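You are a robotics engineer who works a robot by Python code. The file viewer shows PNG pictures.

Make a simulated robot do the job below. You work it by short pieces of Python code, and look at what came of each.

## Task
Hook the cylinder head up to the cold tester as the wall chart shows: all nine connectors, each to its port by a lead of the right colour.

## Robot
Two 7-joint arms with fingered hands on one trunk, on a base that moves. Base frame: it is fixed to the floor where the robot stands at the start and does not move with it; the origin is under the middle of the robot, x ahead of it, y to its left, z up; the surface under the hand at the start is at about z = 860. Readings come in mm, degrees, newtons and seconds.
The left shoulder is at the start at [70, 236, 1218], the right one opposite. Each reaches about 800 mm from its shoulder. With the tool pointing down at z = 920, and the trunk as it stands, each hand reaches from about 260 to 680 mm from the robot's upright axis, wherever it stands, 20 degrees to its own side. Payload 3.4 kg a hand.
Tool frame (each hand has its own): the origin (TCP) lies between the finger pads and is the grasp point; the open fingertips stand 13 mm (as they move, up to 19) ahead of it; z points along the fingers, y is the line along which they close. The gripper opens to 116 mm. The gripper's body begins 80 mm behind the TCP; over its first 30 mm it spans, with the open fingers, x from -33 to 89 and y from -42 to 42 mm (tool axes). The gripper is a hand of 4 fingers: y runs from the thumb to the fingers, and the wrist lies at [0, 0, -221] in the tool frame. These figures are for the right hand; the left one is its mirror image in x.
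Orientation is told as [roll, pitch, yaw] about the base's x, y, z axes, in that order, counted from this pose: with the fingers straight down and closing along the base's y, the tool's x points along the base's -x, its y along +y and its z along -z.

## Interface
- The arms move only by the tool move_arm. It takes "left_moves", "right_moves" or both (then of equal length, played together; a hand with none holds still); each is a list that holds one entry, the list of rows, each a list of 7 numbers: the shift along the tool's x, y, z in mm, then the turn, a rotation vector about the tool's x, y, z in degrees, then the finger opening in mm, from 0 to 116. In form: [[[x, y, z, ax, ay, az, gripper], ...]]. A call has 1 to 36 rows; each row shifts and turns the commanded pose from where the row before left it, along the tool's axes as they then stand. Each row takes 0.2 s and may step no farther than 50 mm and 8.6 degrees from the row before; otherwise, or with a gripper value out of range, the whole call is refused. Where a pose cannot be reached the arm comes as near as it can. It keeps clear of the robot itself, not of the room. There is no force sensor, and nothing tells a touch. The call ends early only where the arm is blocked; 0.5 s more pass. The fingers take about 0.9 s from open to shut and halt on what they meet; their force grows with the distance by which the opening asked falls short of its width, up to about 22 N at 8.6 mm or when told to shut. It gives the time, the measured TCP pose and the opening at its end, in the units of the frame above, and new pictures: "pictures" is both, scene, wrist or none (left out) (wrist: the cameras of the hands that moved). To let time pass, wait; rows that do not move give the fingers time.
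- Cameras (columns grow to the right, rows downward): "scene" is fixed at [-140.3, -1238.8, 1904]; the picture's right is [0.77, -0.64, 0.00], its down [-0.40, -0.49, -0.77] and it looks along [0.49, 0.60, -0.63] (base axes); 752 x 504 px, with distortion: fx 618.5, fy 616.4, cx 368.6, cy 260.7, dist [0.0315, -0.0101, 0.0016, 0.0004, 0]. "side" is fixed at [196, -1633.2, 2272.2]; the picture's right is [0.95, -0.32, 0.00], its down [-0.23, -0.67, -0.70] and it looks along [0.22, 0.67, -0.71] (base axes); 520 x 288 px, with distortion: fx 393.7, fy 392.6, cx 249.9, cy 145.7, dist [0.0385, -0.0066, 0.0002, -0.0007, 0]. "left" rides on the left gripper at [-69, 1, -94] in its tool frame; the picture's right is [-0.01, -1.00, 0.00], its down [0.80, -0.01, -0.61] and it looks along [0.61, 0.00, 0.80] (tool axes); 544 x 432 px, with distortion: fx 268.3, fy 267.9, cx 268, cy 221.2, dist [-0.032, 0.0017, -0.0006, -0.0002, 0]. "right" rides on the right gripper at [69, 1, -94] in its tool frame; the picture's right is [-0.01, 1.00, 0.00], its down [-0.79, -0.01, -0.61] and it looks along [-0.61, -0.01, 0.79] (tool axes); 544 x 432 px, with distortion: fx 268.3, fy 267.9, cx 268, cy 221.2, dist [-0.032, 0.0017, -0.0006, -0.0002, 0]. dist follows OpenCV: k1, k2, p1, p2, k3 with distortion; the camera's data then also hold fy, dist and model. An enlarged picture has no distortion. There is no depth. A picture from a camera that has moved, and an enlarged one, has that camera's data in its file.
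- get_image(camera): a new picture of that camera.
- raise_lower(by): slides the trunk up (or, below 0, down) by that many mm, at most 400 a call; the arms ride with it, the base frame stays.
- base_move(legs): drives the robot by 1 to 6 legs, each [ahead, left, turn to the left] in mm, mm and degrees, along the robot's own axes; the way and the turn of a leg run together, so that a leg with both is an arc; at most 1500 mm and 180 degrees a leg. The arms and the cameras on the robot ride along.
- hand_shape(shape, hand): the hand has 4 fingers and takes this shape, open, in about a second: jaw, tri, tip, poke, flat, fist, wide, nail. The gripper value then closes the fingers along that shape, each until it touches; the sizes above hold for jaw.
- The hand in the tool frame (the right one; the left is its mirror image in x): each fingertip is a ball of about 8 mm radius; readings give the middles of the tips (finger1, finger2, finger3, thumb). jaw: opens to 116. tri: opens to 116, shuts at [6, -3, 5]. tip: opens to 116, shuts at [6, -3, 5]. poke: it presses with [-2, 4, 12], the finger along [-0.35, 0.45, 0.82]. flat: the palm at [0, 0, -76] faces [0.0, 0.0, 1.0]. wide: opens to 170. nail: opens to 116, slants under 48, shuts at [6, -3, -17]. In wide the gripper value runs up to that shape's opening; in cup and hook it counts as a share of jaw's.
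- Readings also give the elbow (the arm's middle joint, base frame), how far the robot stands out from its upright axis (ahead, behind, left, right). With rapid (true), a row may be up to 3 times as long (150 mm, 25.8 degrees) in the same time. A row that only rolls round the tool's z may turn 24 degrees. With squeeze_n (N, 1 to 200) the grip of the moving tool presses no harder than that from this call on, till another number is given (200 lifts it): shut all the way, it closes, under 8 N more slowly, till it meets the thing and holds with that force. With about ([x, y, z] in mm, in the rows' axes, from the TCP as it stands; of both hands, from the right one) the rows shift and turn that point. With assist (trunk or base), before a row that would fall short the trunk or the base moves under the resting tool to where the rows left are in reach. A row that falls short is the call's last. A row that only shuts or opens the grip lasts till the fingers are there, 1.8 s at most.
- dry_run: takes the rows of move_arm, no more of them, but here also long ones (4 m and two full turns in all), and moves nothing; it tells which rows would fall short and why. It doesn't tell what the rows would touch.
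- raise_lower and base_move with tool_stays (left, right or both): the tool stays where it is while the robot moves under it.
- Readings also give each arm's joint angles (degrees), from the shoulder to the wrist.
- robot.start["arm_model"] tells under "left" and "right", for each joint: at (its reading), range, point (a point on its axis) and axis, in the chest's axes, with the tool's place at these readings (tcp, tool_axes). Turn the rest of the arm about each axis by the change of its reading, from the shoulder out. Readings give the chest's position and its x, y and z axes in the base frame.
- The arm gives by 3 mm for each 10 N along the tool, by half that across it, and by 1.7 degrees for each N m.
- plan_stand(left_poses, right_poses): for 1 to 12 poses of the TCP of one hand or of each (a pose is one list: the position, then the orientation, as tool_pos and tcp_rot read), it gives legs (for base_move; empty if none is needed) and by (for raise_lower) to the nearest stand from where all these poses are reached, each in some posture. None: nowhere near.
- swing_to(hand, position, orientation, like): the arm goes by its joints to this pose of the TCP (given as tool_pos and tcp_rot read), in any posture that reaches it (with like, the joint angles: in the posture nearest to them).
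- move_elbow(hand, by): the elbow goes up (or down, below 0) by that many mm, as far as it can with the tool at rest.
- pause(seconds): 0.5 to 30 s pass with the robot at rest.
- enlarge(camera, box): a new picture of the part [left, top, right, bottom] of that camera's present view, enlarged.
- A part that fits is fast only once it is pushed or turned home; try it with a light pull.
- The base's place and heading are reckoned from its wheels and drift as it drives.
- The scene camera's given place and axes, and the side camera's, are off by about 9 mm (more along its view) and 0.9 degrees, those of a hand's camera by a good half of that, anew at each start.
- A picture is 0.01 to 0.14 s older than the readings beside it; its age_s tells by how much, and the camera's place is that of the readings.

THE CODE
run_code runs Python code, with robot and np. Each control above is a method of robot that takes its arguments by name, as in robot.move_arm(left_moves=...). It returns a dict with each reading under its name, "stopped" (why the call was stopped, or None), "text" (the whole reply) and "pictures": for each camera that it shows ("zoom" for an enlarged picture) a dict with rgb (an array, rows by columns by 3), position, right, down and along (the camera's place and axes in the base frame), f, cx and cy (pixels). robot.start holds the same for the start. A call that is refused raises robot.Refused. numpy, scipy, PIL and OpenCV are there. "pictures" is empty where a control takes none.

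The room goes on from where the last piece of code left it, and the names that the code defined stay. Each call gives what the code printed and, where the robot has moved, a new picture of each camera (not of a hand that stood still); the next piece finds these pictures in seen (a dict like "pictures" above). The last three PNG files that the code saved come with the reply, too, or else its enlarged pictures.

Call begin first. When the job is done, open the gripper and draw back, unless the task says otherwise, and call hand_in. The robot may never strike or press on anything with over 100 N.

Request:
begin()

```text
The code runs in /workdir/runs/start0.
time: 0.0
left_tool_pos: [461.5, -31.9, 1306.4]
left_tcp_rot: [0.1, 0.1, 0.1]
left_gripper_width: 115.9
left_shape: jaw
left_fingertips: [[-18.9, 66.0, 4.9], [18.9, 65.6, 4.6], [19.4, -66.4, 5.7], [-19.6, -66.9, 5.4]]
left_joint angles: [129.6, -7.7, -92.4, 38.6, -57.6, 114.7, -37.1]
left_elbow: [276.6, 171.9, 1387.2]
right_tool_pos: [312.2, -470.9, 1271.9]
right_tcp_rot: [0.1, 0.1, 0.0]
right_gripper_width: 115.8
right_shape: jaw
right_fingertips: [[19.5, 66.0, 4.9], [-18.9, 65.7, 4.7], [-19.7, -66.1, 5.3], [19.5, -65.9, 5.4]]
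right_joint angles: [24.9, 118.7, 3.5, 95.1, 121.6, -115.3, -83.3]
right_elbow: [38.1, -472.8, 1350.3]
trunk travel left (down, up): [-725.0, 215.0]
robot x, y, heading: [-4.4, 1.0, 0.0]
stands out: [557.0, 263.0, 293.0, 549.0]
chest position: [2.4, -2.5, 1218.0]
chest axes: [[1.0, 0.0, -0.002], [0.0, 1.0, 0.0019], [0.002, -0.0019, 1.0]]
at 0 s; pictures: scene, right, left, side
```

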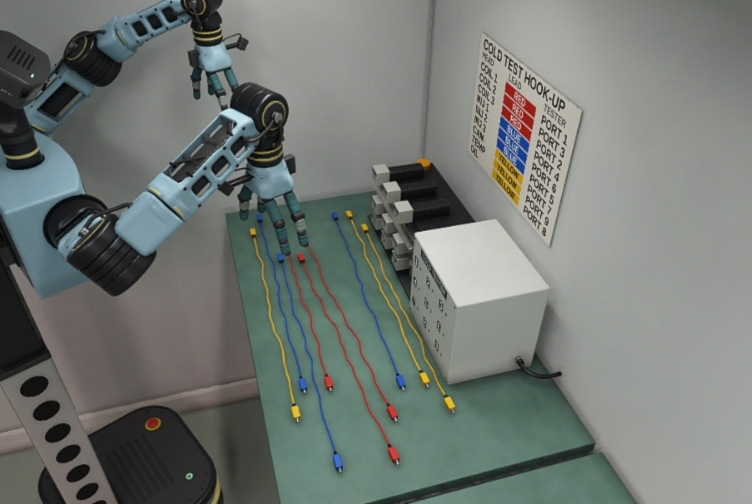

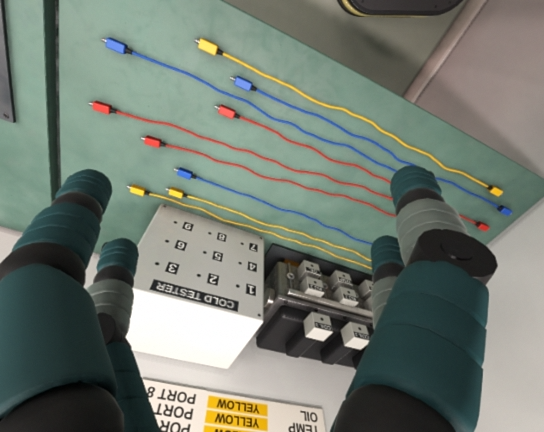

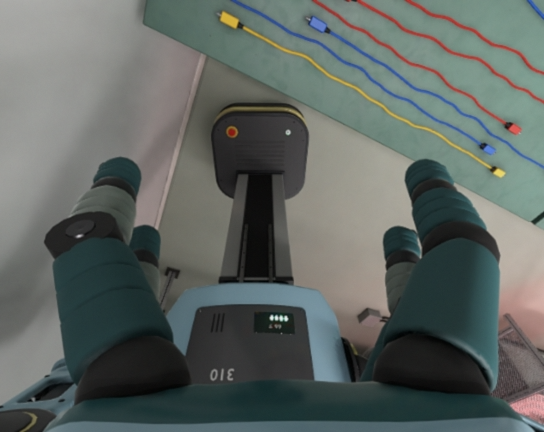

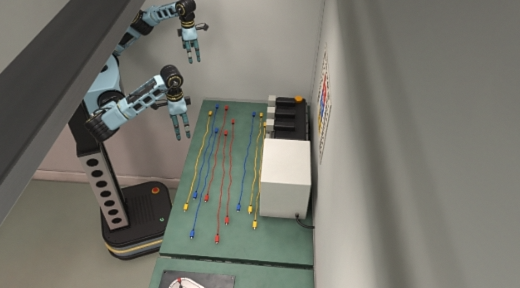

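```python
import time, os
from PIL import Image
print(os.getcwd())
print(robot.start.keys())
print(robot.start['arm_model'])
for k,v in robot.start['pictures'].items():
    print(k, {a:(b if a!='rgb' else b.shape) for a,b in v.items()})
r=robot.enlarge(camera='scene', box=[450,20,600,260])
Image.fromarray(r['pictures']['zoom']['rgb']).save('a.png')
r=robot.enlarge(camera='scene', box=[340,140,480,290])
Image.fromarray(r['pictures']['zoom']['rgb']).save('b.png')
r=robot.enlarge(camera='right', box=[120,190,400,400])
Image.fromarray(r['pictures']['zoom']['rgb']).rotate(180).save('c.png')
print(r['text'])
```

```text
/workdir/runs/start0
dict_keys(['stopped', 'text', 'time', 'left_tool_pos', 'left_tcp_rot', 'left_gripper_width', 'left_shape', 'left_fingertips', 'left_joint angles', 'left_elbow', 'right_tool_pos', 'right_tcp_rot', 'right_gripper_width', 'right_shape', 'right_fingertips', 'right_joint angles', 'right_elbow', 'trunk travel left (down, up)', 'robot x, y, heading', 'stands out', 'chest position', 'chest axes', 'pictures', 'arm_model'])
{'left': {'at': [129.57, -7.69, -92.41, 38.64, -57.63, 114.73, -37.14], 'range': [[-66.0, 170.0], [-23.0, 147.0], [-147.0, 147.0], [2.0, 144.0], [-164.0, 164.0], [-115.0, 115.0], [-172.0, 172.0]], 'point': [[67.6, 171.5, -0.1], [67.6, 238.4, -0.2], [130.1, 227.5, 51.7], [274.0, 173.7, 169.6], [342.6, 123.4, 224.6], [455.7, -25.6, 311.7], [455.9, -25.8, 256.7]], 'axis': [[0.0, -1.0, 0.0019], [-0.6386, 0.0014, 0.7695], [-0.7626, 0.1326, -0.6331], [0.6424, 0.0403, -0.7653], [-0.5482, 0.7219, -0.4222], [0.7962, 0.605, 0.0006], [-0.003, 0.003, 1.0]], 'slides': [False, False, False, False, False, False, False], 'tcp': [456.4, -26.3, 90.3], 'tool_axes': [[-1.0, -0.0016, -0.003], [-0.0016, 1.0, -0.003], [0.003, -0.003, -1.0]]}, 'right':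 {'at': [24.88, 118.66, 3.47, 95.07, 121.63, -115.28, -83.27], 'range': [[-66.0, 170.0], [-23.0, 147.0], [-147.0, 147.0], [2.0, 144.0], [-164.0, 164.0], [-115.0, 115.0], [-172.0, 172.0]], 'point': [[67.6, -166.9, 0.5], [67.6, -233.8, 0.7], [50.9, -305.7, 36.5], [37.4, -472.7, 133.5], [120.9, -487.3, 188.8], [306.0, -465.1, 277.5], [306.2, -465.3, 222.5]], 'axis': [[0.0, -1.0, 0.0019], [-0.9063, -0.0008, -0.4226], [-0.2027, -0.8767, 0.4363], [-0.425, 0.4802, 0.7673], [0.8967, 0.1072, 0.4295], [0.1173, -0.9931, 0.0029], [0.003, -0.0026, -1.0]], 'slides': [False, False, False, False, False, False, False], 'tcp': [306.7, -465.7, 56.1], 'tool_axes': [[-1.0, -0.0001, -0.003], [-0.0001, 1.0, -0.0026], [0.003, -0.0026, -1.0]]}}
scene {'position': array([ -140.3, -1238.8,  1904. ]), 'right': array([ 0.77 , -0.638,  0.   ]), 'down': array([-0.4046, -0.4883, -0.7732]), 'along': array([ 0.4933,  0.5954, -0.6341]), 'f': 618.5, 'cx': 368.6, 'cy': 260.7, 'fy': 616.4, 'dist': array([ 0.0315, -0.0101,  0.0016,  0.0004,  0.    ]), 'model': 'radial', 'age_s': 0.037, 'rgb': (504, 752, 3)}
right {'position': array([ 242.4, -470. , 1363.9]), 'right': array([0.0078, 1.    , 0.0017]), 'down': array([ 0.7947, -0.0073,  0.607 ]), 'along': array([ 0.607 , -0.0034, -0.7947]), 'f': 268.3, 'cx': 268.0, 'cy': 221.2, 'fy': 267.9, 'dist': array([-0.032 ,  0.0017, -0.0006, -0.0002,  0.    ]), 'model': 'radial', 'age_s': 0.044, 'rgb': (432, 544, 3)}
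left {'position': array([ 530.9,  -29.5, 1398.6]), 'right': array([ 1.220e-02, -9.999e-01, -8.000e-04]), 'down': array([-0.7944, -0.0102,  0.6073]), 'along': array([-0.6072, -0.0069, -0.7945]), 'f': 268.3, 'cx': 268.0, 'cy': 221.2, 'fy': 267.9, 'dist': array([-0.032 ,  0.0017, -0.0006, -0.0002,  0.    ]), 'model': 'radial', 'age_s': 0.024, 'rgb': (432, 544, 3)}
side {'position': array([  196. , -1633.2,  2272.2]), 'right': array([ 0.9481, -0.318 ,  0.    ]), 'down': array([-0.2259, -0.6735, -0.7038]), 'along': array([ 0.2238,  0.6673, -0.7104]), 'f': 393.7, 'cx': 249.9, 'cy': 145.7, 'fy': 392.6, 'dist': array([ 0.0385, -0.0066,  0.0002, -0.0007,  0.    ]), 'model': 'radial', 'age_s': 0.044, 'rgb': (288, 520, 3)}
1.90 times; it has an f, cx and cy of its own
at 0 s; pictures: a.png, b.png, c.png
```

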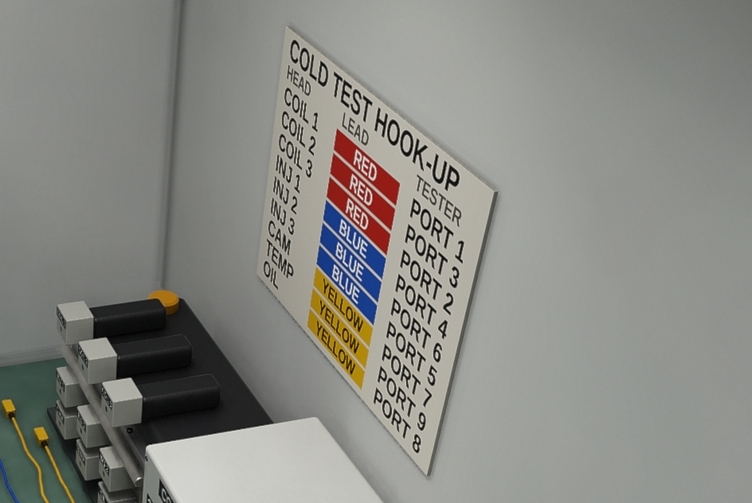

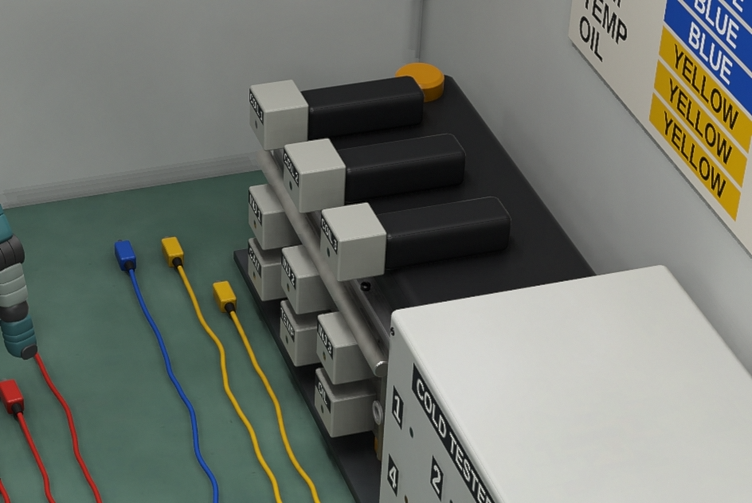

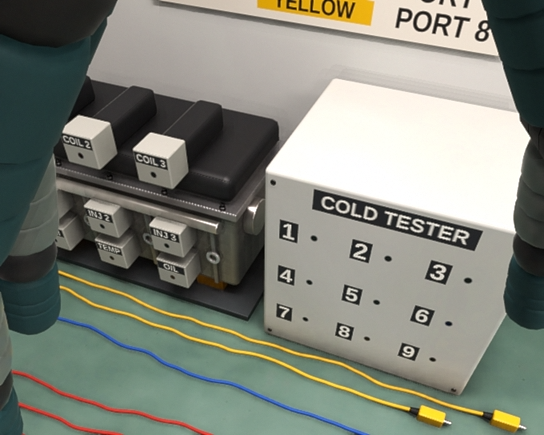

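```python
import cv2
from scipy.spatial.transform import Rotation as Rot
np.set_printoptions(precision=2, suppress=True, linewidth=150)
def ray(p, u, v):
    K=np.array([[p['f'],0,p['cx']],[0,p.get('fy',p['f']),p['cy']],[0,0,1]],float)
    d=p.get('dist',None)
    if d is None: d=np.zeros(5)
    x,y=cv2.undistortPoints(np.array([[[u,v]]],float),K,np.array(d,float))[0,0]
    r=x*np.array(p['right'])+y*np.array(p['down'])+np.array(p['along'])
    return np.array(p['position'],float), r/np.linalg.norm(r)
def onz(p,u,v,z):
    o,r=ray(p,u,v); return o+r*(z-o[2])/r[2]
def proj(p,X):
    X=np.atleast_2d(np.array(X,float))-np.array(p['position'])
    c=np.stack([X@np.array(p['right']),X@np.array(p['down']),X@np.array(p['along'])],1)
    K=np.array([[p['f'],0,p['cx']],[0,p.get('fy',p['f']),p['cy']],[0,0,1]],float)
    d=p.get('dist',None)
    if d is None: d=np.zeros(5)
    return cv2.projectPoints(c,np.zeros(3),np.zeros(3),K,np.array(d,float))[0][:,0]
def tri(obs):
    A=np.zeros((3,3));b=np.zeros(3)
    rs=[ray(*o) for o in obs]
    for o,r in rs:
        M=np.eye(3)-np.outer(r,r);A+=M;b+=M@o
    X=np.linalg.solve(A,b)
    return X,[float(np.linalg.norm(np.cross(X-o,r))) for o,r in rs]
P0=robot.start['pictures']
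def zoom(cam,box,name=None,rot=0):
    r=robot.enlarge(camera=cam,box=[int(x) for x in box]); p=r['pictures']['zoom']
    if name: Image.fromarray(p['rgb']).rotate(rot,expand=True).save(name)
    return p
z=zoom('scene',[280,360,470,480],'a.png')
print({a:(b if a!='rgb' else b.shape) for a,b in z.items()})
zoom('scene',[225,190,385,280],'b.png')
zoom('right',[180,20,280,130],'c.png')
for s,r in [((295,412),(208,46)),((338,461),(116,46)),((394,454),(101,108)),((450,404),(138,190)),((253,232),(496,190))]:
    print(tri([(P0['scene'],*s),(P0['right'],*r)]))
```

```text
{'position': array([ -140.3, -1238.8,  1904. ]), 'right': array([ 0.77, -0.64,  0.  ]), 'down': array([-0.4 , -0.49, -0.77]), 'along': array([ 0.49,  0.6 , -0.63]), 'f': 2454.0, 'cx': 350.7, 'cy': -379.7, 'age_s': 0.037, 'rgb': (503, 752, 3)}
(array([ 256.34, -555.01,  876.61]), [18.91816351269722, 18.918163512697333])
(array([ 254.34, -697.47,  877.25]), [17.65973385851311, 17.659733858513093])
(array([ 343.71, -752.41,  881.88]), [17.44985888375691, 17.449858883757017])
(array([ 505.43, -735.89,  885.46]), [15.984491020336149, 15.984491020336222])
(array([ 443.78, -104.25,  991.63]), [18.958282336396366, 18.958282336396405])
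at 0 s; pictures: a.png, b.png, c.png
```

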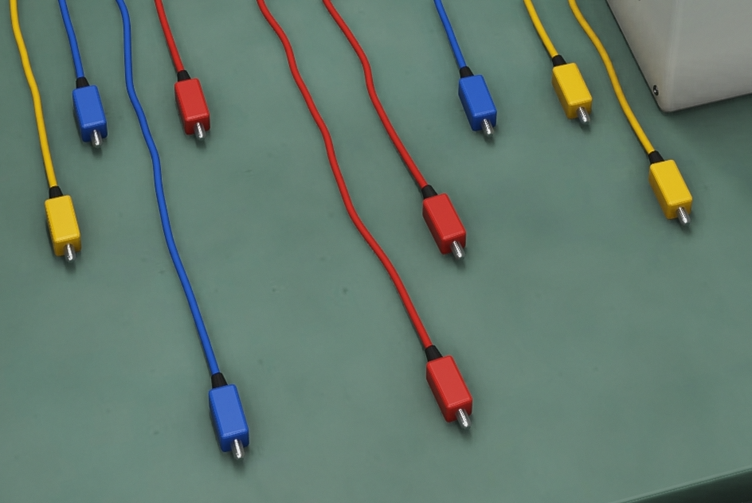

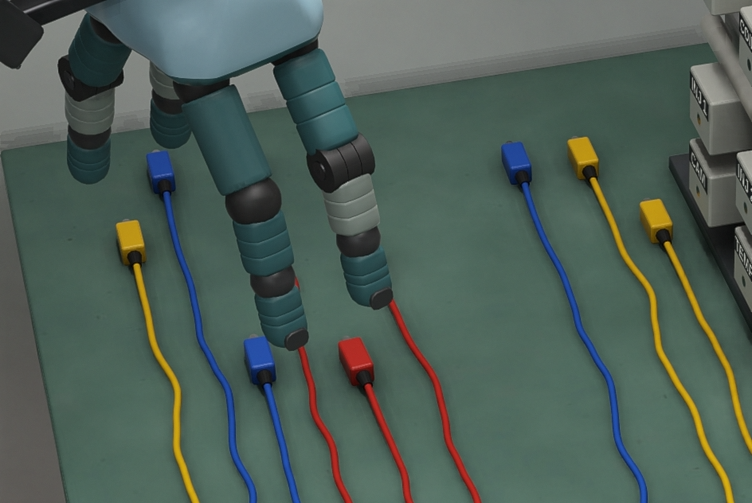

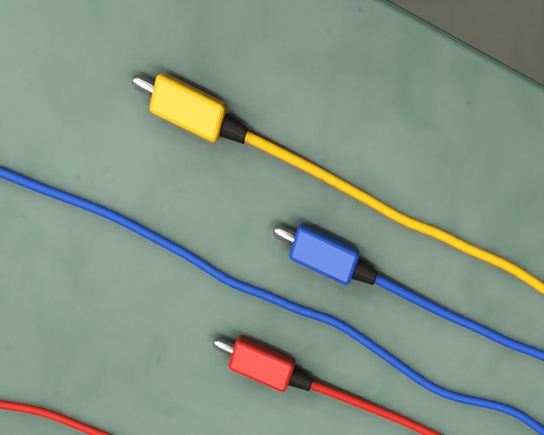

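```python
R=P0['right'];L=P0['left'];S=P0['scene']
e1=onz(R,222,0,860);e2=onz(R,543,175,860);print('edge R',e1,e2,np.degrees(np.arctan2(*(e2-e1)[:2])))
e3=onz(L,143,24,860);e4=onz(L,531,220,860);print('edge L',e3,e4,np.degrees(np.arctan2(*(e3-e4)[:2])))
print('tester base',onz(R,162,206,860),onz(R,263,237,860))
for n,uv in dict(Y3=(208,46),B3=(242,84),B2=(116,46),R3=(226,112),R2=(101,108),R1=(152,142),B1=(184,174),Y2=(175,193),Y1=(138,190)).items(): print(n,onz(R,*uv,870))
for n,uv in dict(Y3=(229,20),B3=(317,24),Y3r=(498,172),B3r=(488,148),R3r=(513,128)).items(): print(n,onz(L,*uv,870))
for n,uv in dict(Y3=(496,190),B2=(506,211),R2=(483,227)).items(): print(n,onz(R,*uv,870))
print('base',[onz(L,*uv,250) for uv in [(213,120),(225,104),(295,104),(307,120),(300,195),(222,195)]])
Image.fromarray(cv2.resize(P0['side']['rgb'],None,fx=2,fy=2,interpolation=cv2.INTER_CUBIC)).save('a.png')
zoom('side',[140,200,330,288],'b.png')
zoom('left',[300,280,544,432],'c.png',180)
```

```text
edge R [ 217.44 -536.45  860.  ] [507.42 123.06 860.  ] 23.734840027696706
edge L [524.56 176.03 860.  ] [ 131.42 -717.49  860.  ] 23.749338235688768
tester base [ 581.6  -712.85  860.  ] [ 676.46 -484.92  860.  ]
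Y3 [ 274.63 -562.94  870.  ]
B3 [ 329.79 -513.35  870.  ]
B2 [ 271.55 -707.65  870.  ]
R3 [ 374.96 -544.67  870.  ]
R2 [ 364.22 -766.18  870.  ]
R1 [ 427.98 -691.14  870.  ]
B1 [ 496.35 -643.12  870.  ]
Y2 [ 541.46 -671.49  870.  ]
Y1 [ 533.07 -749.67  870.  ]
Y3 [530.11  32.98 870.  ]
B3 [ 526.68 -107.88  870.  ]
Y3r [ 270.89 -543.51  870.  ]
B3r [ 325.51 -492.04  870.  ]
R3r [ 368.55 -522.93  870.  ]
Y3 [538.82  25.54 870.  ]
B2 [595.3   78.93 870.  ]
R2 [642.32  46.4  870.  ]
base [array([185.62, 198.02, 250.  ]), array([250.13, 142.33, 250.  ]), array([ 253.49, -141.66,  250.  ]), array([ 190.33, -196.58,  250.  ]), array([-179.24, -197.95,  250.  ]), array([-184.17,  193.42,  250.  ])]
at 0 s; pictures: a.png, b.png, c.png
```

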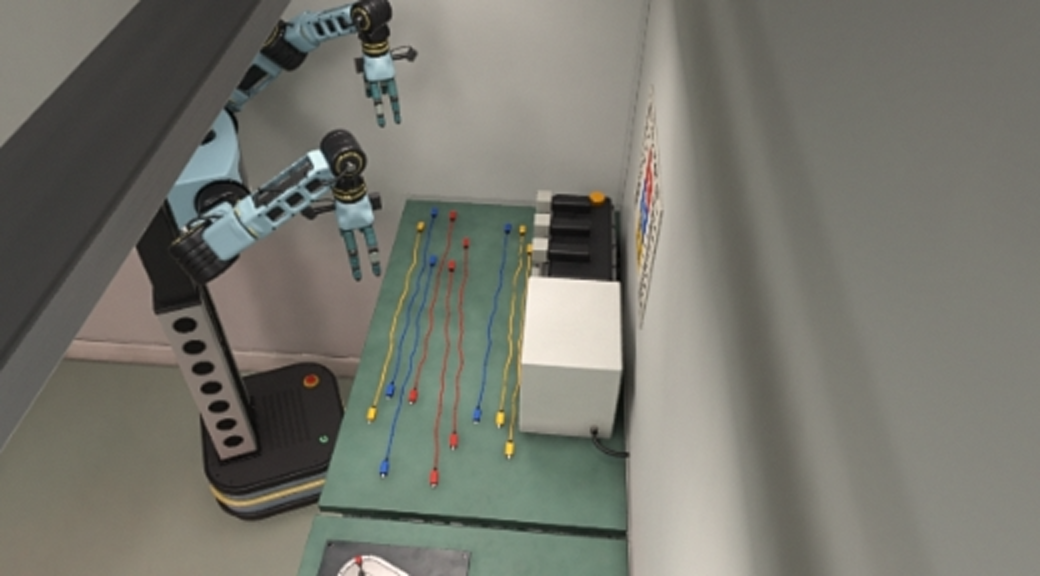

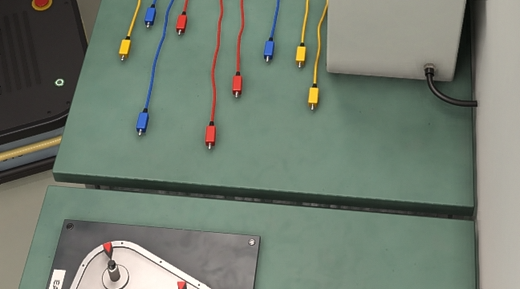

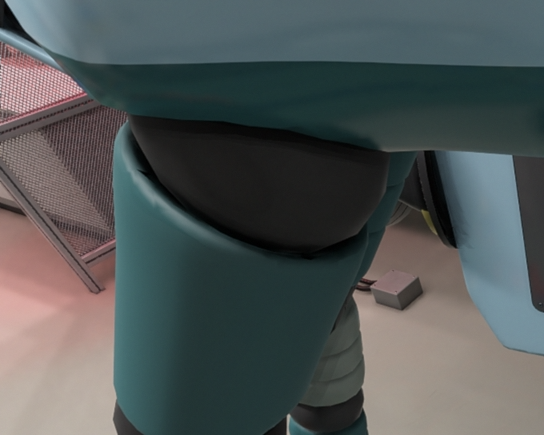

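```python
TH=np.radians(-23.74)
def mkB(th): return np.array([[np.cos(th),-np.sin(th),0],[np.sin(th),np.cos(th),0],[0,0,1]])
B=mkB(TH)   # bench axes u,v,z as columns
tb=lambda X: np.array(X,float)@B
for uv in [(206,57),(185,140),(166,215)]: print('wall/floor',tb(onz(L,*uv,0)),tb(onz(L,*uv,100)))
print('bench corner',tb(onz(L,143,24,860)), tb(onz(L,531,220,860)))
for uv in [(226,213),(370,193),(595,443),(538,355)]: print('scene bench',tb(onz(S,*uv,860)))
for uv in [(245,380),(0,440)]: print('scene skirting',tb(onz(S,*uv,100)))
zoom('left',[120,0,330,170],'a.png',180)
zoom('scene',[0,330,330,504],'b.png')
zoom('right',[320,0,544,170],'c.png',180)
print(robot.plan_stand.__doc__)
print([m for m in dir(robot) if not m.startswith('_')])
```

```text
wall/floor [257.75 385.64   0.  ] [274.92 371.41 100.  ]
wall/floor [-161.16  376.21    0.  ] [-114.04  362.66  100.  ]
wall/floor [-703.51  367.52    0.  ] [-617.61  354.6   100.  ]
bench corner [409.31 372.31 860.  ] [ 409.15 -603.87  860.  ]
scene bench [377.32 361.88 860.  ]
scene bench [813.47 349.38 860.  ]
scene bench [ 989.09 -626.12  860.  ]
scene bench [ 992.1  -390.64  860.  ]
scene skirting [339.59 377.15 100.  ]
scene skirting [-482.19  348.68  100.  ]
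None
['Refused', 'start']
at 0 s; pictures: a.png, b.png, c.png
```

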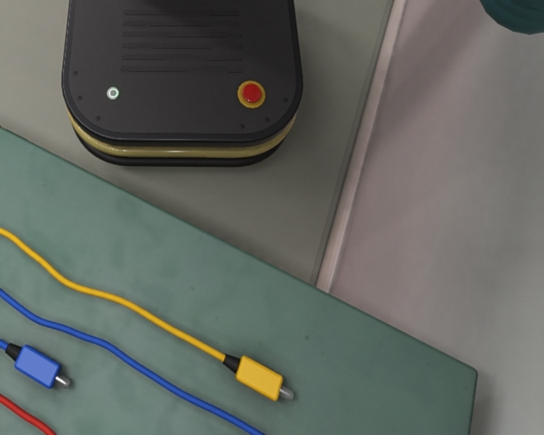

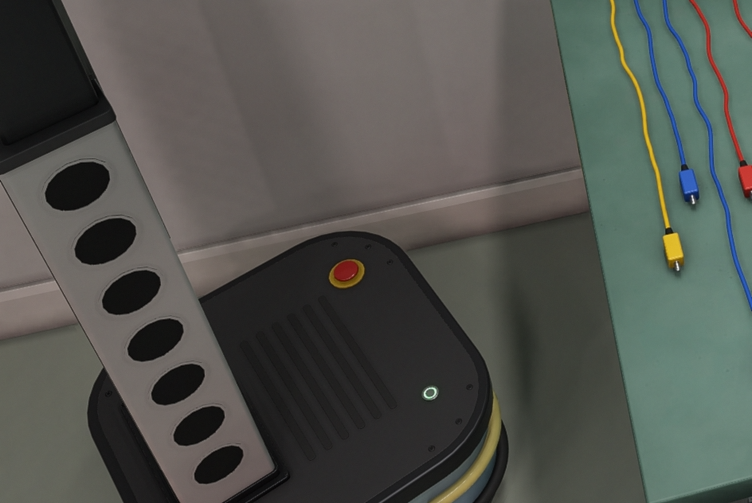

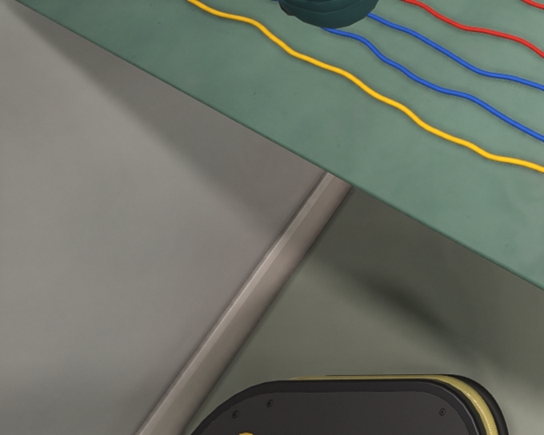

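```python
r=robot.base_move(legs=[[0,0,-23.74],[90,-190,0]])
print(r['text'])
for sh in ['tri','tip']:
    r=robot.hand_shape(shape=sh,hand='right')
    print(sh,r['right_fingertips'],r['right_gripper_width'])
    r=robot.move_arm(right_moves=[[[0,0,0,0,0,0,18]]],pictures='wrist')
    print(sh,r['right_fingertips'],r['right_gripper_width'])
    Image.fromarray(r['pictures']['right']['rgb']).save(sh+'.png')
```

```text
time: 3.8
left_tool_pos: [423.3, -415.7, 1306.4]
left_tcp_rot: [-0.1, 0.2, -22.7]
left_gripper_width: 115.9
left_shape: jaw
left_fingertips: [[-18.9, 66.0, 4.9], [18.9, 65.6, 4.6], [19.4, -66.4, 5.7], [-19.6, -66.9, 5.4]]
left_joint angles: [129.6, -7.8, -92.4, 38.3, -57.6, 114.9, -37.2]
left_elbow: [328.8, -159.3, 1386.7]
right_tool_pos: [114.6, -763.8, 1272.8]
right_tcp_rot: [0.0, 0.1, -22.7]
right_gripper_width: 115.8
right_shape: jaw
right_fingertips: [[19.5, 66.0, 4.9], [-18.9, 65.7, 4.7], [-19.7, -66.1, 5.3], [19.5, -65.9, 5.4]]
right_joint angles: [24.8, 118.7, 3.5, 95.0, 121.7, -115.4, -83.3]
right_elbow: [-136.9, -664.0, 1352.1]
trunk travel left (down, up): [-725.0, 215.0]
robot x, y, heading: [9.6, -212.5, -22.9]
stands out: [557.0, 263.0, 294.0, 548.0]
chest position: [10.7, -211.6, 1217.6]
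chest axes: [[0.9221, -0.387, -0.0015], [0.387, 0.9221, 0.0009], [0.0011, -0.0014, 1.0]]
tri [[19.5, 66.0, 4.9], [-18.9, 65.7, 4.7], [-19.7, -66.1, 5.3], [19.5, -65.9, 5.4]] 115.8
tri [[18.8, 17.4, 5.3], [-19.2, 16.8, 5.2], [-18.9, -16.5, 4.9], [18.9, -16.9, 4.4]] 17.9
tip [[19.2, 64.2, 6.5], [-19.6, 63.8, 6.3], [-19.2, -64.3, 6.7], [19.0, -63.8, 5.2]] 115.1
tip [[18.5, 14.5, 3.9], [-18.6, 15.4, 4.1], [-19.9, -15.6, 4.0], [19.4, -16.2, 4.2]] 18.5
at 11 s; pictures: scene, right, left, side, tri.png, tip.png
```

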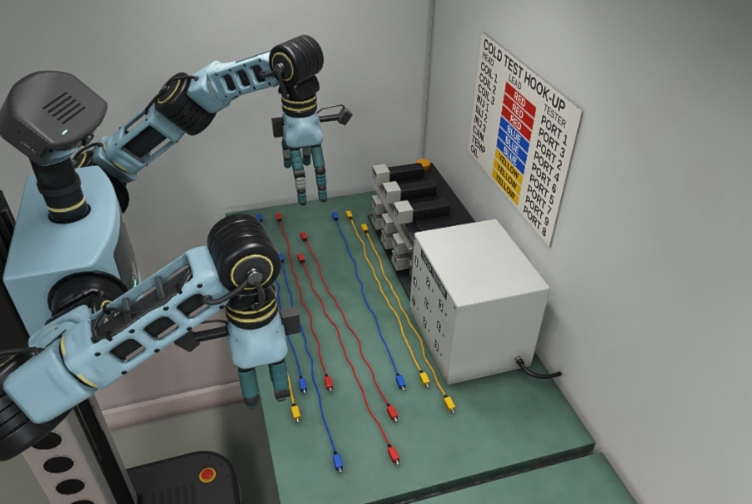

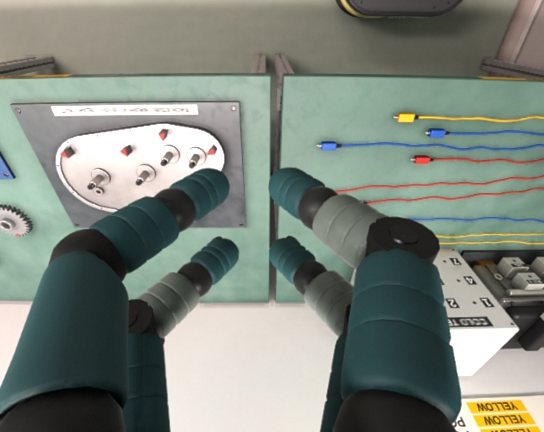

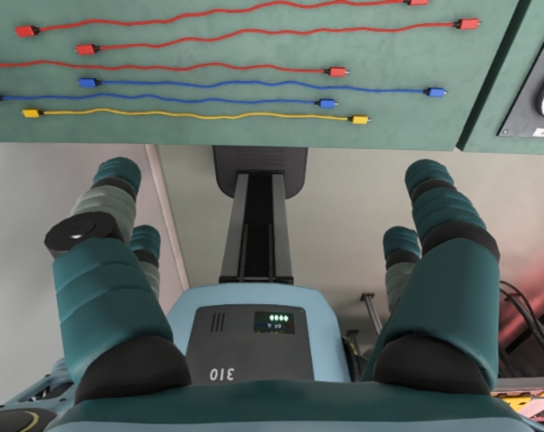

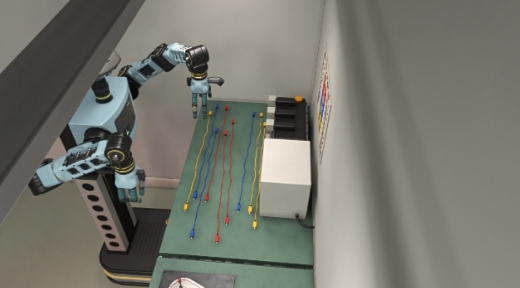

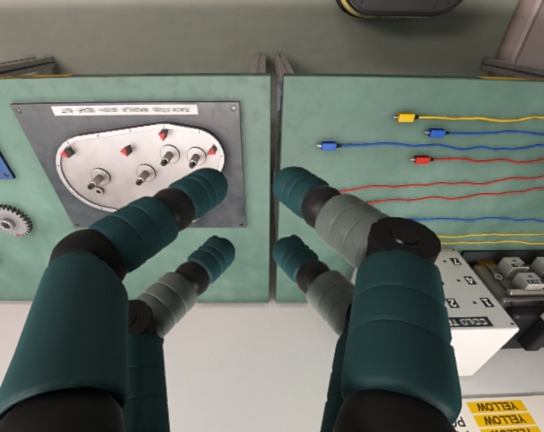

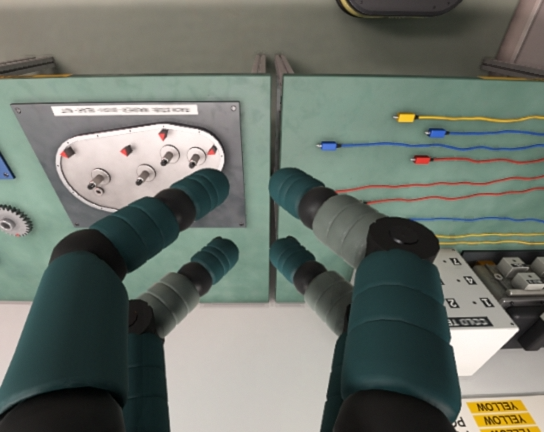

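```python
from scipy.optimize import least_squares
R0=np.diag([-1.,1,-1])
def rpy2R(a): return Rot.from_euler('xyz',a,degrees=True).as_matrix()@R0
def R2rpy(R): return Rot.from_matrix(R@R0.T).as_euler('xyz',degrees=True)
def Rx(a): return Rot.from_euler('x',a,degrees=True).as_matrix()
def Ry(a): return Rot.from_euler('y',a,degrees=True).as_matrix()
def Rz(a): return Rot.from_euler('z',a,degrees=True).as_matrix()
ST={}
def upd(r):
    for k,v in r.items():
        if k not in('pictures','text'): ST[k]=v
    if r.get('stopped'): print('STOPPED',r['stopped'])
    return r
def pose(h):  # in bench frame
    return B.T@np.array(ST[h+'_tool_pos'],float), B.T@rpy2R(ST[h+'_tcp_rot'])
GR={'left':116,'right':116}
def mkrows(p0,Ra,wps,g,step=40,astep=7):
    rows=[];p=p0.copy();Rc=Ra.copy()
    for (p1,R1) in wps:
        p1=np.array(p1,float)
        rv=Rot.from_matrix(Rc.T@R1).as_rotvec()
        n=int(max(1,np.ceil(np.linalg.norm(p1-p)/step),np.ceil(np.degrees(np.linalg.norm(rv))/astep)))
        dp=(p1-p)/n;dR=Rot.from_rotvec(rv/n).as_matrix()
        for i in range(n):
            rows.append([*map(float,Rc.T@dp),*map(float,np.degrees(rv/n)),float(g)])
            Rc=Rc@dR
        p=p1
    return rows
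def go(h,wps,g=None,step=40,astep=7,pics=None,dry=False,**kw):
    if g is None: g=GR[h]
    p,Rc=pose(h)
    rows=mkrows(p,Rc,wps,g,step,astep)
    if dry:
        r=robot.dry_run(**{h+'_moves':[rows[:36]]}); print(r['text']); return r
    GR[h]=g
    for i in range(0,len(rows),36):
        a={h+'_moves':[rows[i:i+36]]}; a.update(kw)
        if pics and i+36>=len(rows): a['pictures']=pics
        r=upd(robot.move_arm(**a))
        if r.get('stopped'): break
    return r
def show(h):
    p,Rc=pose(h);print(h,'pos',p,'rpy',R2rpy(Rc),'w',ST[h+'_gripper_width'],'q',ST[h+'_joint angles'],'elbow',tb(ST[h+'_elbow']))
upd(robot.hand_shape(shape='jaw',hand='right'))
show('left');show('right');print(tb(ST['chest position']))
r=go('right',[((250,-650,1120),R0)],dry=True)
```

```text
left pos [ 554.52 -213.85 1306.2 ] rpy [0.   0.2  1.04] w 115.9 q [129.6, -7.9, -92.4, 38.3, -57.7, 114.9, -37.3] elbow [ 367.34  -16.29 1386.2 ]
right pos [ 412.23 -651.9  1272.8 ] rpy [0.1  0.1  0.94] w 115.7 q [25.0, 118.8, 3.6, 95.2, 121.9, -115.5, -83.1] elbow [ 142.   -662.93 1352.1 ]
[  96.12 -191.73 1218.  ]
every row is in reach
right fingertips at the last pose, as now bent (base frame): [[-25.0, -629.0, 1114.0], [9.0, -644.0, 1114.0], [-43.0, -762.0, 1115.0], [-78.0, -748.0, 1115.0]]
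at 12 s; pictures: scene, right, side
```

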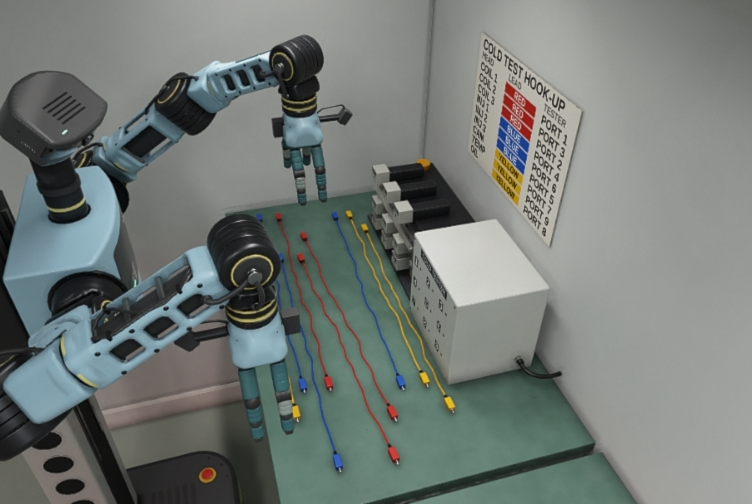

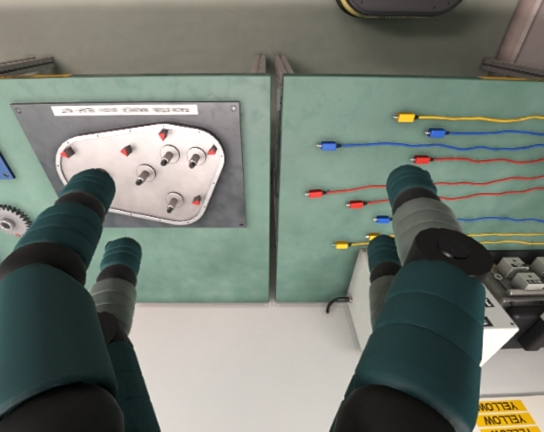

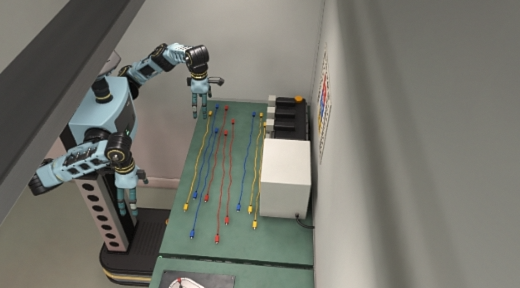

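```python
r=go('right',[((280,-520,1200),R0),((280,-500,960),R0)],dry=True)
r=go('right',[((280,-520,1200),R0),((280,-500,960),R0)],pics='wrist')
show('right')
Image.fromarray(cv2.resize(r['pictures']['right']['rgb'],None,fx=2,fy=2,interpolation=cv2.INTER_CUBIC)).rotate(180).save('a.png')
```

```text
right hand would fall short: row 7, 8, 9, 10, 11, 12, 13 (row 7: joint 4 at its end (1 is at the shoulder); short by 16.0 mm and 0.0 degrees; the last pose is in reach with the trunk moved by 200.0 mm; with assist the robot looks for a place from which the rows are in reach)
right fingertips at the last pose, as now bent (base frame): [[62.0, -504.0, 954.0], [97.0, -519.0, 954.0], [45.0, -637.0, 954.0], [10.0, -623.0, 954.0]]
right pos [ 279.45 -519.89 1180.4 ] rpy [-0.   -0.2   0.34] w 115.8 q [68.9, 134.5, -23.5, 143.9, 141.1, -103.7, -64.2] elbow [   6.61 -629.07 1308.  ]
at 14 s; pictures: scene, right, side, a.png
```

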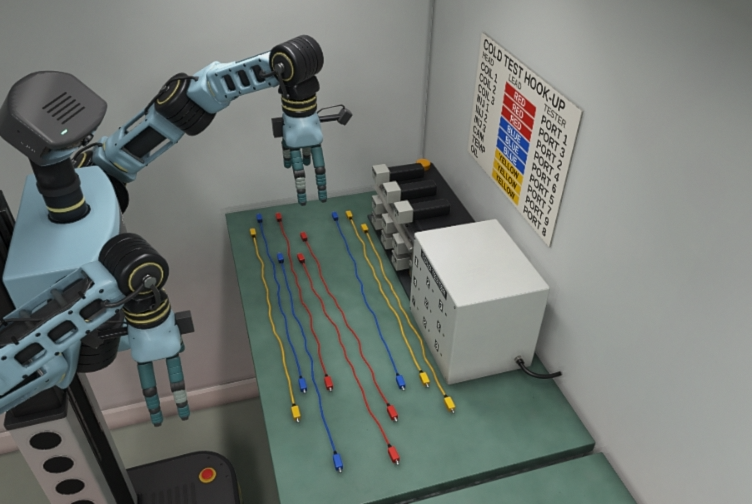

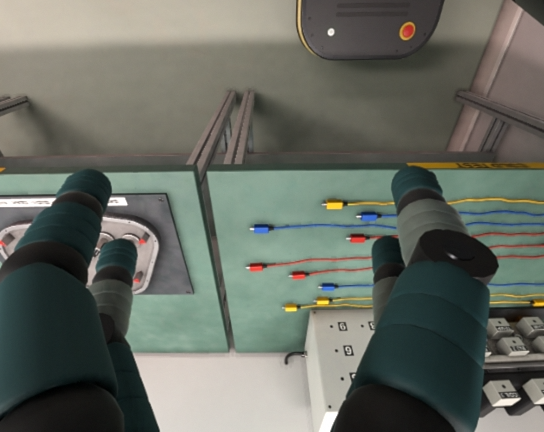

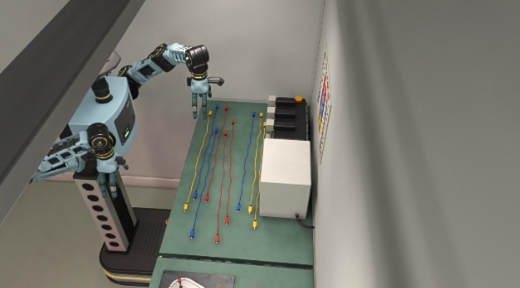

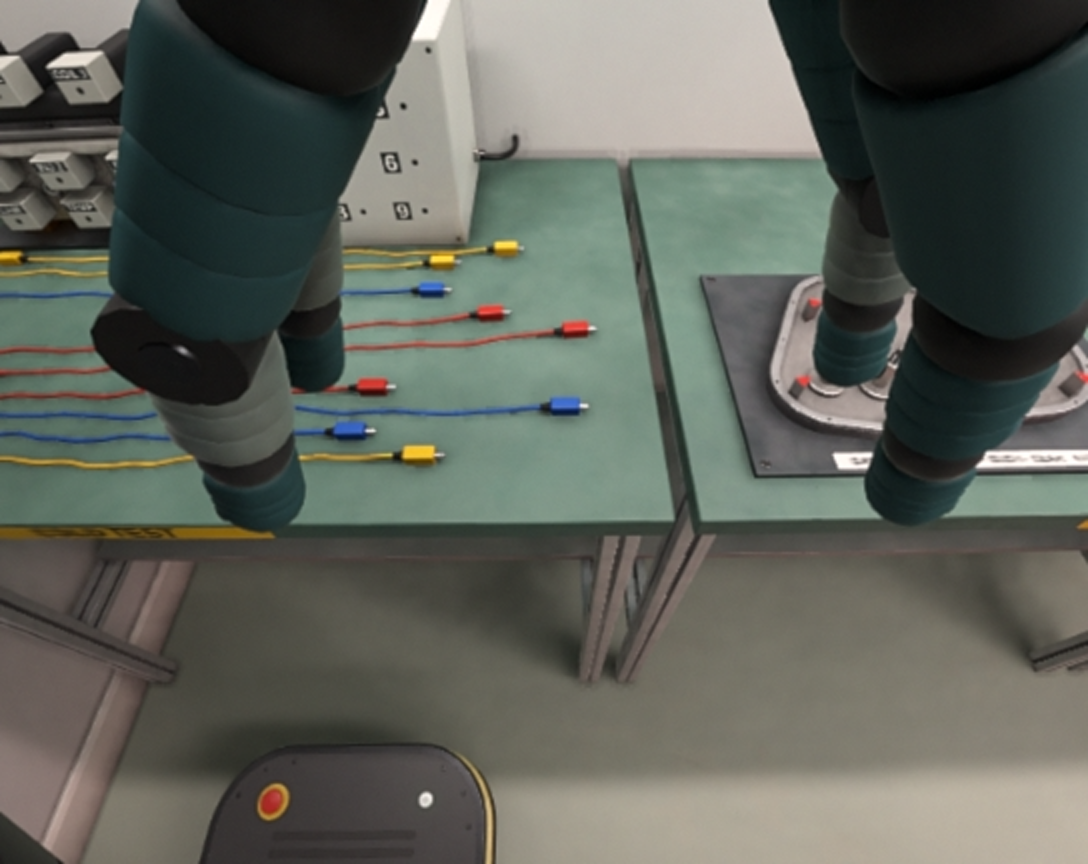

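```python
zs=zoom('scene',[70,220,250,440],'a.png')
zs2=zoom('scene',[240,20,380,220],'b.png')
AM=robot.start['arm_model']
def fk(h,q):
    m=AM[h];T=np.eye(4);pts=[]
    for i in range(7):
        a=np.array(m['axis'][i]);a=a/np.linalg.norm(a);p=np.array(m['point'][i])
        pts.append(T[:3,:3]@p+T[:3,3])
        Ri=Rot.from_rotvec(a*np.radians(q[i]-m['at'][i])).as_matrix()
        Ti=np.eye(4);Ti[:3,:3]=Ri;Ti[:3,3]=p-Ri@p
        T=T@Ti
    return T[:3,:3]@np.array(m['tcp'])+T[:3,3], T[:3,:3]@np.array(m['tool_axes']).T, np.array(pts)
def chest(): return tb(ST['chest position']), B.T@np.array(ST['chest axes']).T
for h in ['left','right']:
    p,Rr,pts=fk(h,ST[h+'_joint angles']);c,Rc=chest()
    print(c+Rc@p,R2rpy(Rc@Rr),c+Rc@pts[3]);show(h)
def tool2img(p,h,X):
    t=np.array(ST[h+'_tool_pos']);Rr=rpy2R(ST[h+'_tcp_rot'])
    return proj(p,np.array(X)@Rr.T+t)
print(tool2img(zs,'right',[[0,0,0],[0,0,-80],[0,0,-123],[0,0,-221],[69,0,-94],[-50,0,-123],[-50,0,-160]]))
print(tool2img(zs2,'left',[[0,0,0],[0,0,-80],[0,0,-123],[0,0,-221],[-69,0,-94],[50,0,-123],[50,0,-160]]))
```

```text
[ 553.23 -209.65 1307.81] [-0.06 -0.01  1.04] [ 366.77  -14.34 1387.25]
left pos [ 555.35 -213.27 1306.9 ] rpy [0.   0.2  1.04] w 115.9 q [129.5, -8.1, -92.5, 37.9, -57.7, 114.9, -37.5] elbow [ 366.09  -18.15 1389.  ]
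[ 277.48 -518.26 1182.44] [-0.09 -0.26  0.22] [   8.71 -628.91 1309.21]
right pos [ 279.45 -519.89 1180.4 ] rpy [-0.   -0.2   0.34] w 115.8 q [68.9, 134.5, -23.5, 143.9, 141.1, -103.7, -64.2] elbow [   6.61 -629.07 1308.  ]
[[441.68 344.5 ]
 [417.82 260.22]
 [403.84 210.8 ]
 [368.39  85.55]
 [297.25 267.43]
 [487.41 194.71]
 [477.13 149.74]]
[[401.12 379.76]
 [395.84 281.14]
 [392.79 224.26]
 [385.24  83.11]
 [490.07 250.05]
 [320.81 233.58]
 [316.4  181.91]]
at 14 s; pictures: a.png, b.png
```

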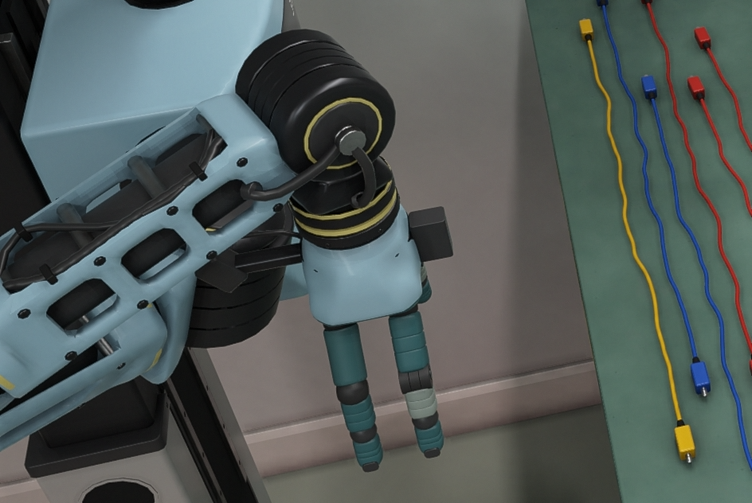

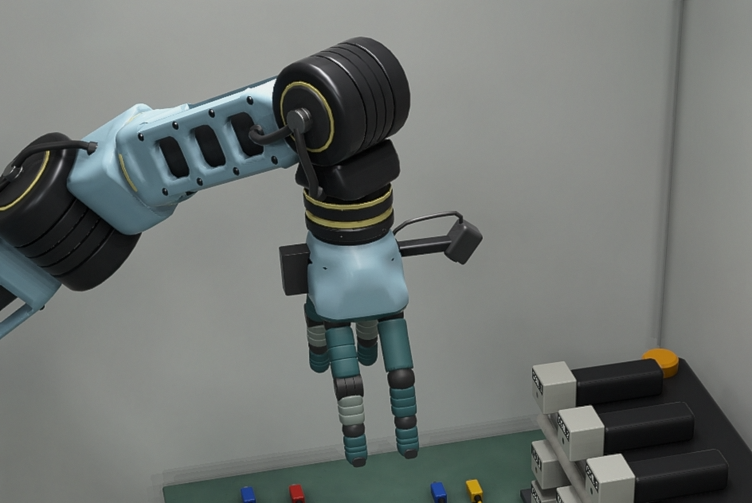

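```python
def rodr(a,t):
    K=np.array([[0,-a[2],a[1]],[a[2],0,-a[0]],[-a[1],a[0],0]]);return np.eye(3)+np.sin(t)*K+(1-np.cos(t))*K@K
MD={h:dict(ax=np.array([np.array(a)/np.linalg.norm(a) for a in AM[h]['axis']]),pt=np.array(AM[h]['point']),at=np.array(AM[h]['at']),rg=np.array(AM[h]['range']),tcp=np.array(AM[h]['tcp']),R=Rot.from_matrix(np.array(AM[h]['tool_axes']).T).as_matrix()) for h in AM}
def fkj(h,q):
    m=MD[h];Rc=np.eye(3);t=np.zeros(3);P=np.zeros((7,3));A=np.zeros((7,3))
    for i in range(7):
        P[i]=Rc@m['pt'][i]+t;A[i]=Rc@m['ax'][i]
        Ri=rodr(m['ax'][i],np.radians(q[i]-m['at'][i]))
        t=t+Rc@(m['pt'][i]-Ri@m['pt'][i]);Rc=Rc@Ri
    p=Rc@m['tcp']+t
    J=np.vstack([np.cross(A,p-P).T,A.T*200])
    return p,Rc@m['R'],P,J
def ik(h,p,Rt,q0,it=60,marg=2,qn=None):
    m=MD[h];q=np.array(q0,float);lo=m['rg'][:,0]+marg;hi=m['rg'][:,1]-marg
    for k in range(it):
        pc,Rc,P,J=fkj(h,q)
        e=np.r_[p-pc,200*Rot.from_matrix(Rt@Rc.T).as_rotvec()]
        n=np.linalg.norm(e)
        if n<0.3 and (qn is None or k>15): break
        if n>80:e=e*80/n
        W=np.ones(7)
        for _ in range(3):
            Jw=J*W;Ji=Jw.T@np.linalg.inv(Jw@Jw.T+100*np.eye(6))
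            dq=np.degrees(Ji@e)
            if qn is not None and k<it-10: dq+=W*((np.eye(7)-np.linalg.pinv(Jw)@Jw)@(0.2*(qn-q)))
            bad=((q+dq<lo)&(dq<0))|((q+dq>hi)&(dq>0))
            if not (bad&(W>0)).any(): break
            W[bad]=0
        q=np.clip(q+dq,lo,hi)
    pc,Rc,P,J=fkj(h,q)
    return q,np.linalg.norm(np.r_[p-pc,200*Rot.from_matrix(Rt@Rc.T).as_rotvec()]),P
def Rins(h,th,yaw=0,cam='top'):
    s,c=np.sin(np.radians(th)),np.cos(np.radians(th))
    z=np.array([s,0,-c]);x=np.array([c,0,s])
    if (h=='left')==(cam=='top'): x=-x
    return Rz(yaw)@np.stack([x,np.cross(z,x),z],1)
rng=np.random.default_rng(0)
def iks(h,p,Rt,cp,n=14):
    out=[]
    for i in range(n):
        q0=rng.uniform(MD[h]['rg'][:,0],MD[h]['rg'][:,1])*0.7
        q,e,P=ik(h,np.array(p,float)-cp,Rt,q0)
        if e<1: out.append((q,P+cp))
    return out
cp=np.array([220,-170,1280.])
for h,p,yaw in [('right',(780,-225,905),0),('right',(780,-380,1000),0),('right',(478,-405,870),-90),('right',(590,-555,870),-90),('right',(720,-400,870),-90),
                ('left',(760,100,905),0),('left',(760,-70,1020),0),('left',(478,240,870),90),('left',(520,312,870),90),('left',(720,250,870),90),('left',(525,113,870),90)]:
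    o=iks(h,p,Rins(h,65,yaw),cp)
    print(h,p,len(o))
    for q,P in sorted(o,key=lambda a:-a[1][3][2])[::max(1,len(o)//3)]: print('   ',np.round(q),'elbow',np.round(P[3]))
```

```text
right (780, -225, 905) 9
    [  62.   22. -110.   92.  -10.  -72. -158.] elbow [ 517. -482. 1150.]
    [ 21.  18. -59.  92. -34. -58. 166.] elbow [ 397. -466. 1036.]
    [ -7. -19. -15.  92. -47. -29. 120.] elbow [ 287. -306. 1024.]
right (780, -380, 1000) 7
    [ 11.  43. -36. 118. -11. -54. 150.] elbow [ 350. -580. 1079.]
    [ -6. -19.   5. 118.  -2. -46.  72.] elbow [ 290. -319. 1019.]
    [ -6. -14.   3. 118.  -3. -46.  78.] elbow [ 288. -338. 1014.]
    [ -6.   0.  -4. 118.  -6. -47.  95.] elbow [ 288. -402. 1006.]
right (478, -405, 870) 3
    [  75.    3. -140.   99.   83. -106.  -71.] elbow [ 547. -399. 1188.]
    [-26. -20. -21.  99.  91. 101.  16.] elbow [ 200. -301. 1041.]
    [ -26.  -18.  -22.   99.  -87. -102. -164.] elbow [ 201. -309. 1037.]
right (590, -555, 870) 10
    [  73.   34. -130.   93.   52. -107. -101.] elbow [ 511. -538. 1194.]
    [ -5. -19.   8.  92.  96.  80.   1.] elbow [ 293. -318. 1020.]
    [ -5. -18.   7.  92.  98.  81.   1.] elbow [ 292. -324. 1018.]
    [ -2.  12. -20.  93. 128. 106.  12.] elbow [ 305. -451. 1010.]
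right (720, -400, 870) 8
    [ 38. -21.  -3.  28. 106.  99.  28.] elbow [ 467. -305. 1097.]
    [ 38. -21.  -3.  28. 106.  99.  28.] elbow [ 467. -306. 1097.]
    [ 38. -20.  -7.  28. 110. 100.  28.] elbow [ 468. -308. 1097.]
    [ 38. -18. -16.  28. 119. 102.  29.] elbow [ 470. -314. 1096.]
left (760, 100, 905) 13
    [  84.   50. -141.  106.  -24.  -59. -135.] elbow [ 474.  266. 1239.]
    [  35.   61.  -79.  106.  -29.  -47. -165.] elbow [ 382.  294. 1153.]
    [ -4.  42. -28. 106. 157.  34. -23.] elbow [ 299.  242. 1067.]
    [-12.  -6.   9. 106.  15. -31.  69.] elbow [ 259.   46. 1007.]
left (760, -70, 1020) 9
    [ 108.   18. -141.  118.   15.  -75. -134.] elbow [ 548.  135. 1339.]
    [-11. -21. -17. 118. -30. -47.  95.] elbow [ 269.  -37. 1027.]
    [  2.   8. -31. 118. -28. -61. 126.] elbow [ 323.   91. 1008.]
left (478, 240, 870) 5
    [  73.   42. -141.  112.   49. -109.  -84.] elbow [ 488.  237. 1196.]
    [  73.   42. -140.  112. -131.  109.   96.] elbow [ 487.  238. 1195.]
    [  72.   43. -139.  112. -132.  110.   95.] elbow [ 483.  241. 1192.]
    [-29. -20.   7. 112.  99.  74.   3.] elbow [ 189.  -23. 1040.]
    [-29.  -7.  -1. 112. 108.  85.   6.] elbow [ 180.   33. 1029.]
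left (520, 312, 870) 8
    [  78.   51. -142.  106.   41. -101.  -97.] elbow [ 464.  270. 1218.]
    [  55.   61. -112.  106. -155.  109.   70.] elbow [ 409.  294. 1181.]
    [-15. -18.  21. 106. 104.  66.  -6.] elbow [ 244.   -6. 1019.]
    [-19.  -5.  11. 106. 114.  78.  -2.] elbow [ 225.   50. 1013.]
left (720, 250, 870) 8
    [ 77. -21. 144.  56. -35.  55.  50.] elbow [ 538.  -12. 1200.]
    [  53.   28.  -89.   56. -160.  103.   43.] elbow [ 493.  170. 1128.]
    [ 26.   9. -20.  56. 133.  96.  15.] elbow [ 431.  100. 1047.]
    [  25.    6.  -16.   56.  -51.  -94. -167.] elbow [ 429.   91. 1045.]
left (525, 113, 870) 6
    [  80.    8. -144.   97. -101.  102.  101.] elbow [ 552.   91. 1209.]
    [  75.   14. -137.   97.   72. -109.  -81.] elbow [ 542.  117. 1188.]
    [ -13.   -4.  -25.   97.  -71. -110. -166.] elbow [ 251.   38. 1009.]
at 14 s; pictures: none, as the robot has not moved
```

```python
_go=go
def go(h,wps,g=None,step=40,astep=7,pics=None,dry=False,check=True,**kw):
    if g is None: g=GR[h]
    p,Rc=pose(h)
    rows=mkrows(p,Rc,wps,g,step,astep)
    if dry or check:
        rr=rows if len(rows)<=36 else mkrows(p,Rc,wps,g,400,60)
        r=robot.dry_run(**{h+'_moves':[rr]})
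        if dry: print(r['text'].split('\n')[0]); return r
        if not r['text'].startswith('every row is in reach'): raise RuntimeError(r['text'])
    GR[h]=g
    for i in range(0,len(rows),36):
        a={h+'_moves':[rows[i:i+36]]}; a.update(kw)
        if pics and i+36>=len(rows): a['pictures']=pics
        r=upd(robot.move_arm(**a))
        if r.get('stopped'): raise RuntimeError('stopped: '+str(r['stopped'])+r['text'][:300])
    return r
go('right',[((420,-480,1200),R0)])
r=upd(robot.base_move(legs=[[115,15,-0.9]]))
print(ST['robot x, y, heading'],chest()[0]);show('left');show('right')
```

```text
[127.1, -244.2, -23.8] [ 213.11 -173.81 1219.2 ]
left pos [ 672.64 -202.   1308.3 ] rpy [0.1  0.   0.14] w 115.9 q [129.6, -7.9, -92.4, 38.5, -57.6, 114.8, -37.1] elbow [ 484.68   -1.17 1389.1 ]
right pos [ 532.51 -468.35 1199.4 ] rpy [-0.    0.2  -1.06] w 115.8 q [13.5, 128.7, 13.9, 122.7, 137.0, -91.0, -55.6] elbow [ 269.28 -617.98 1398.3 ]
at 17 s; pictures: scene, right, left, side
```

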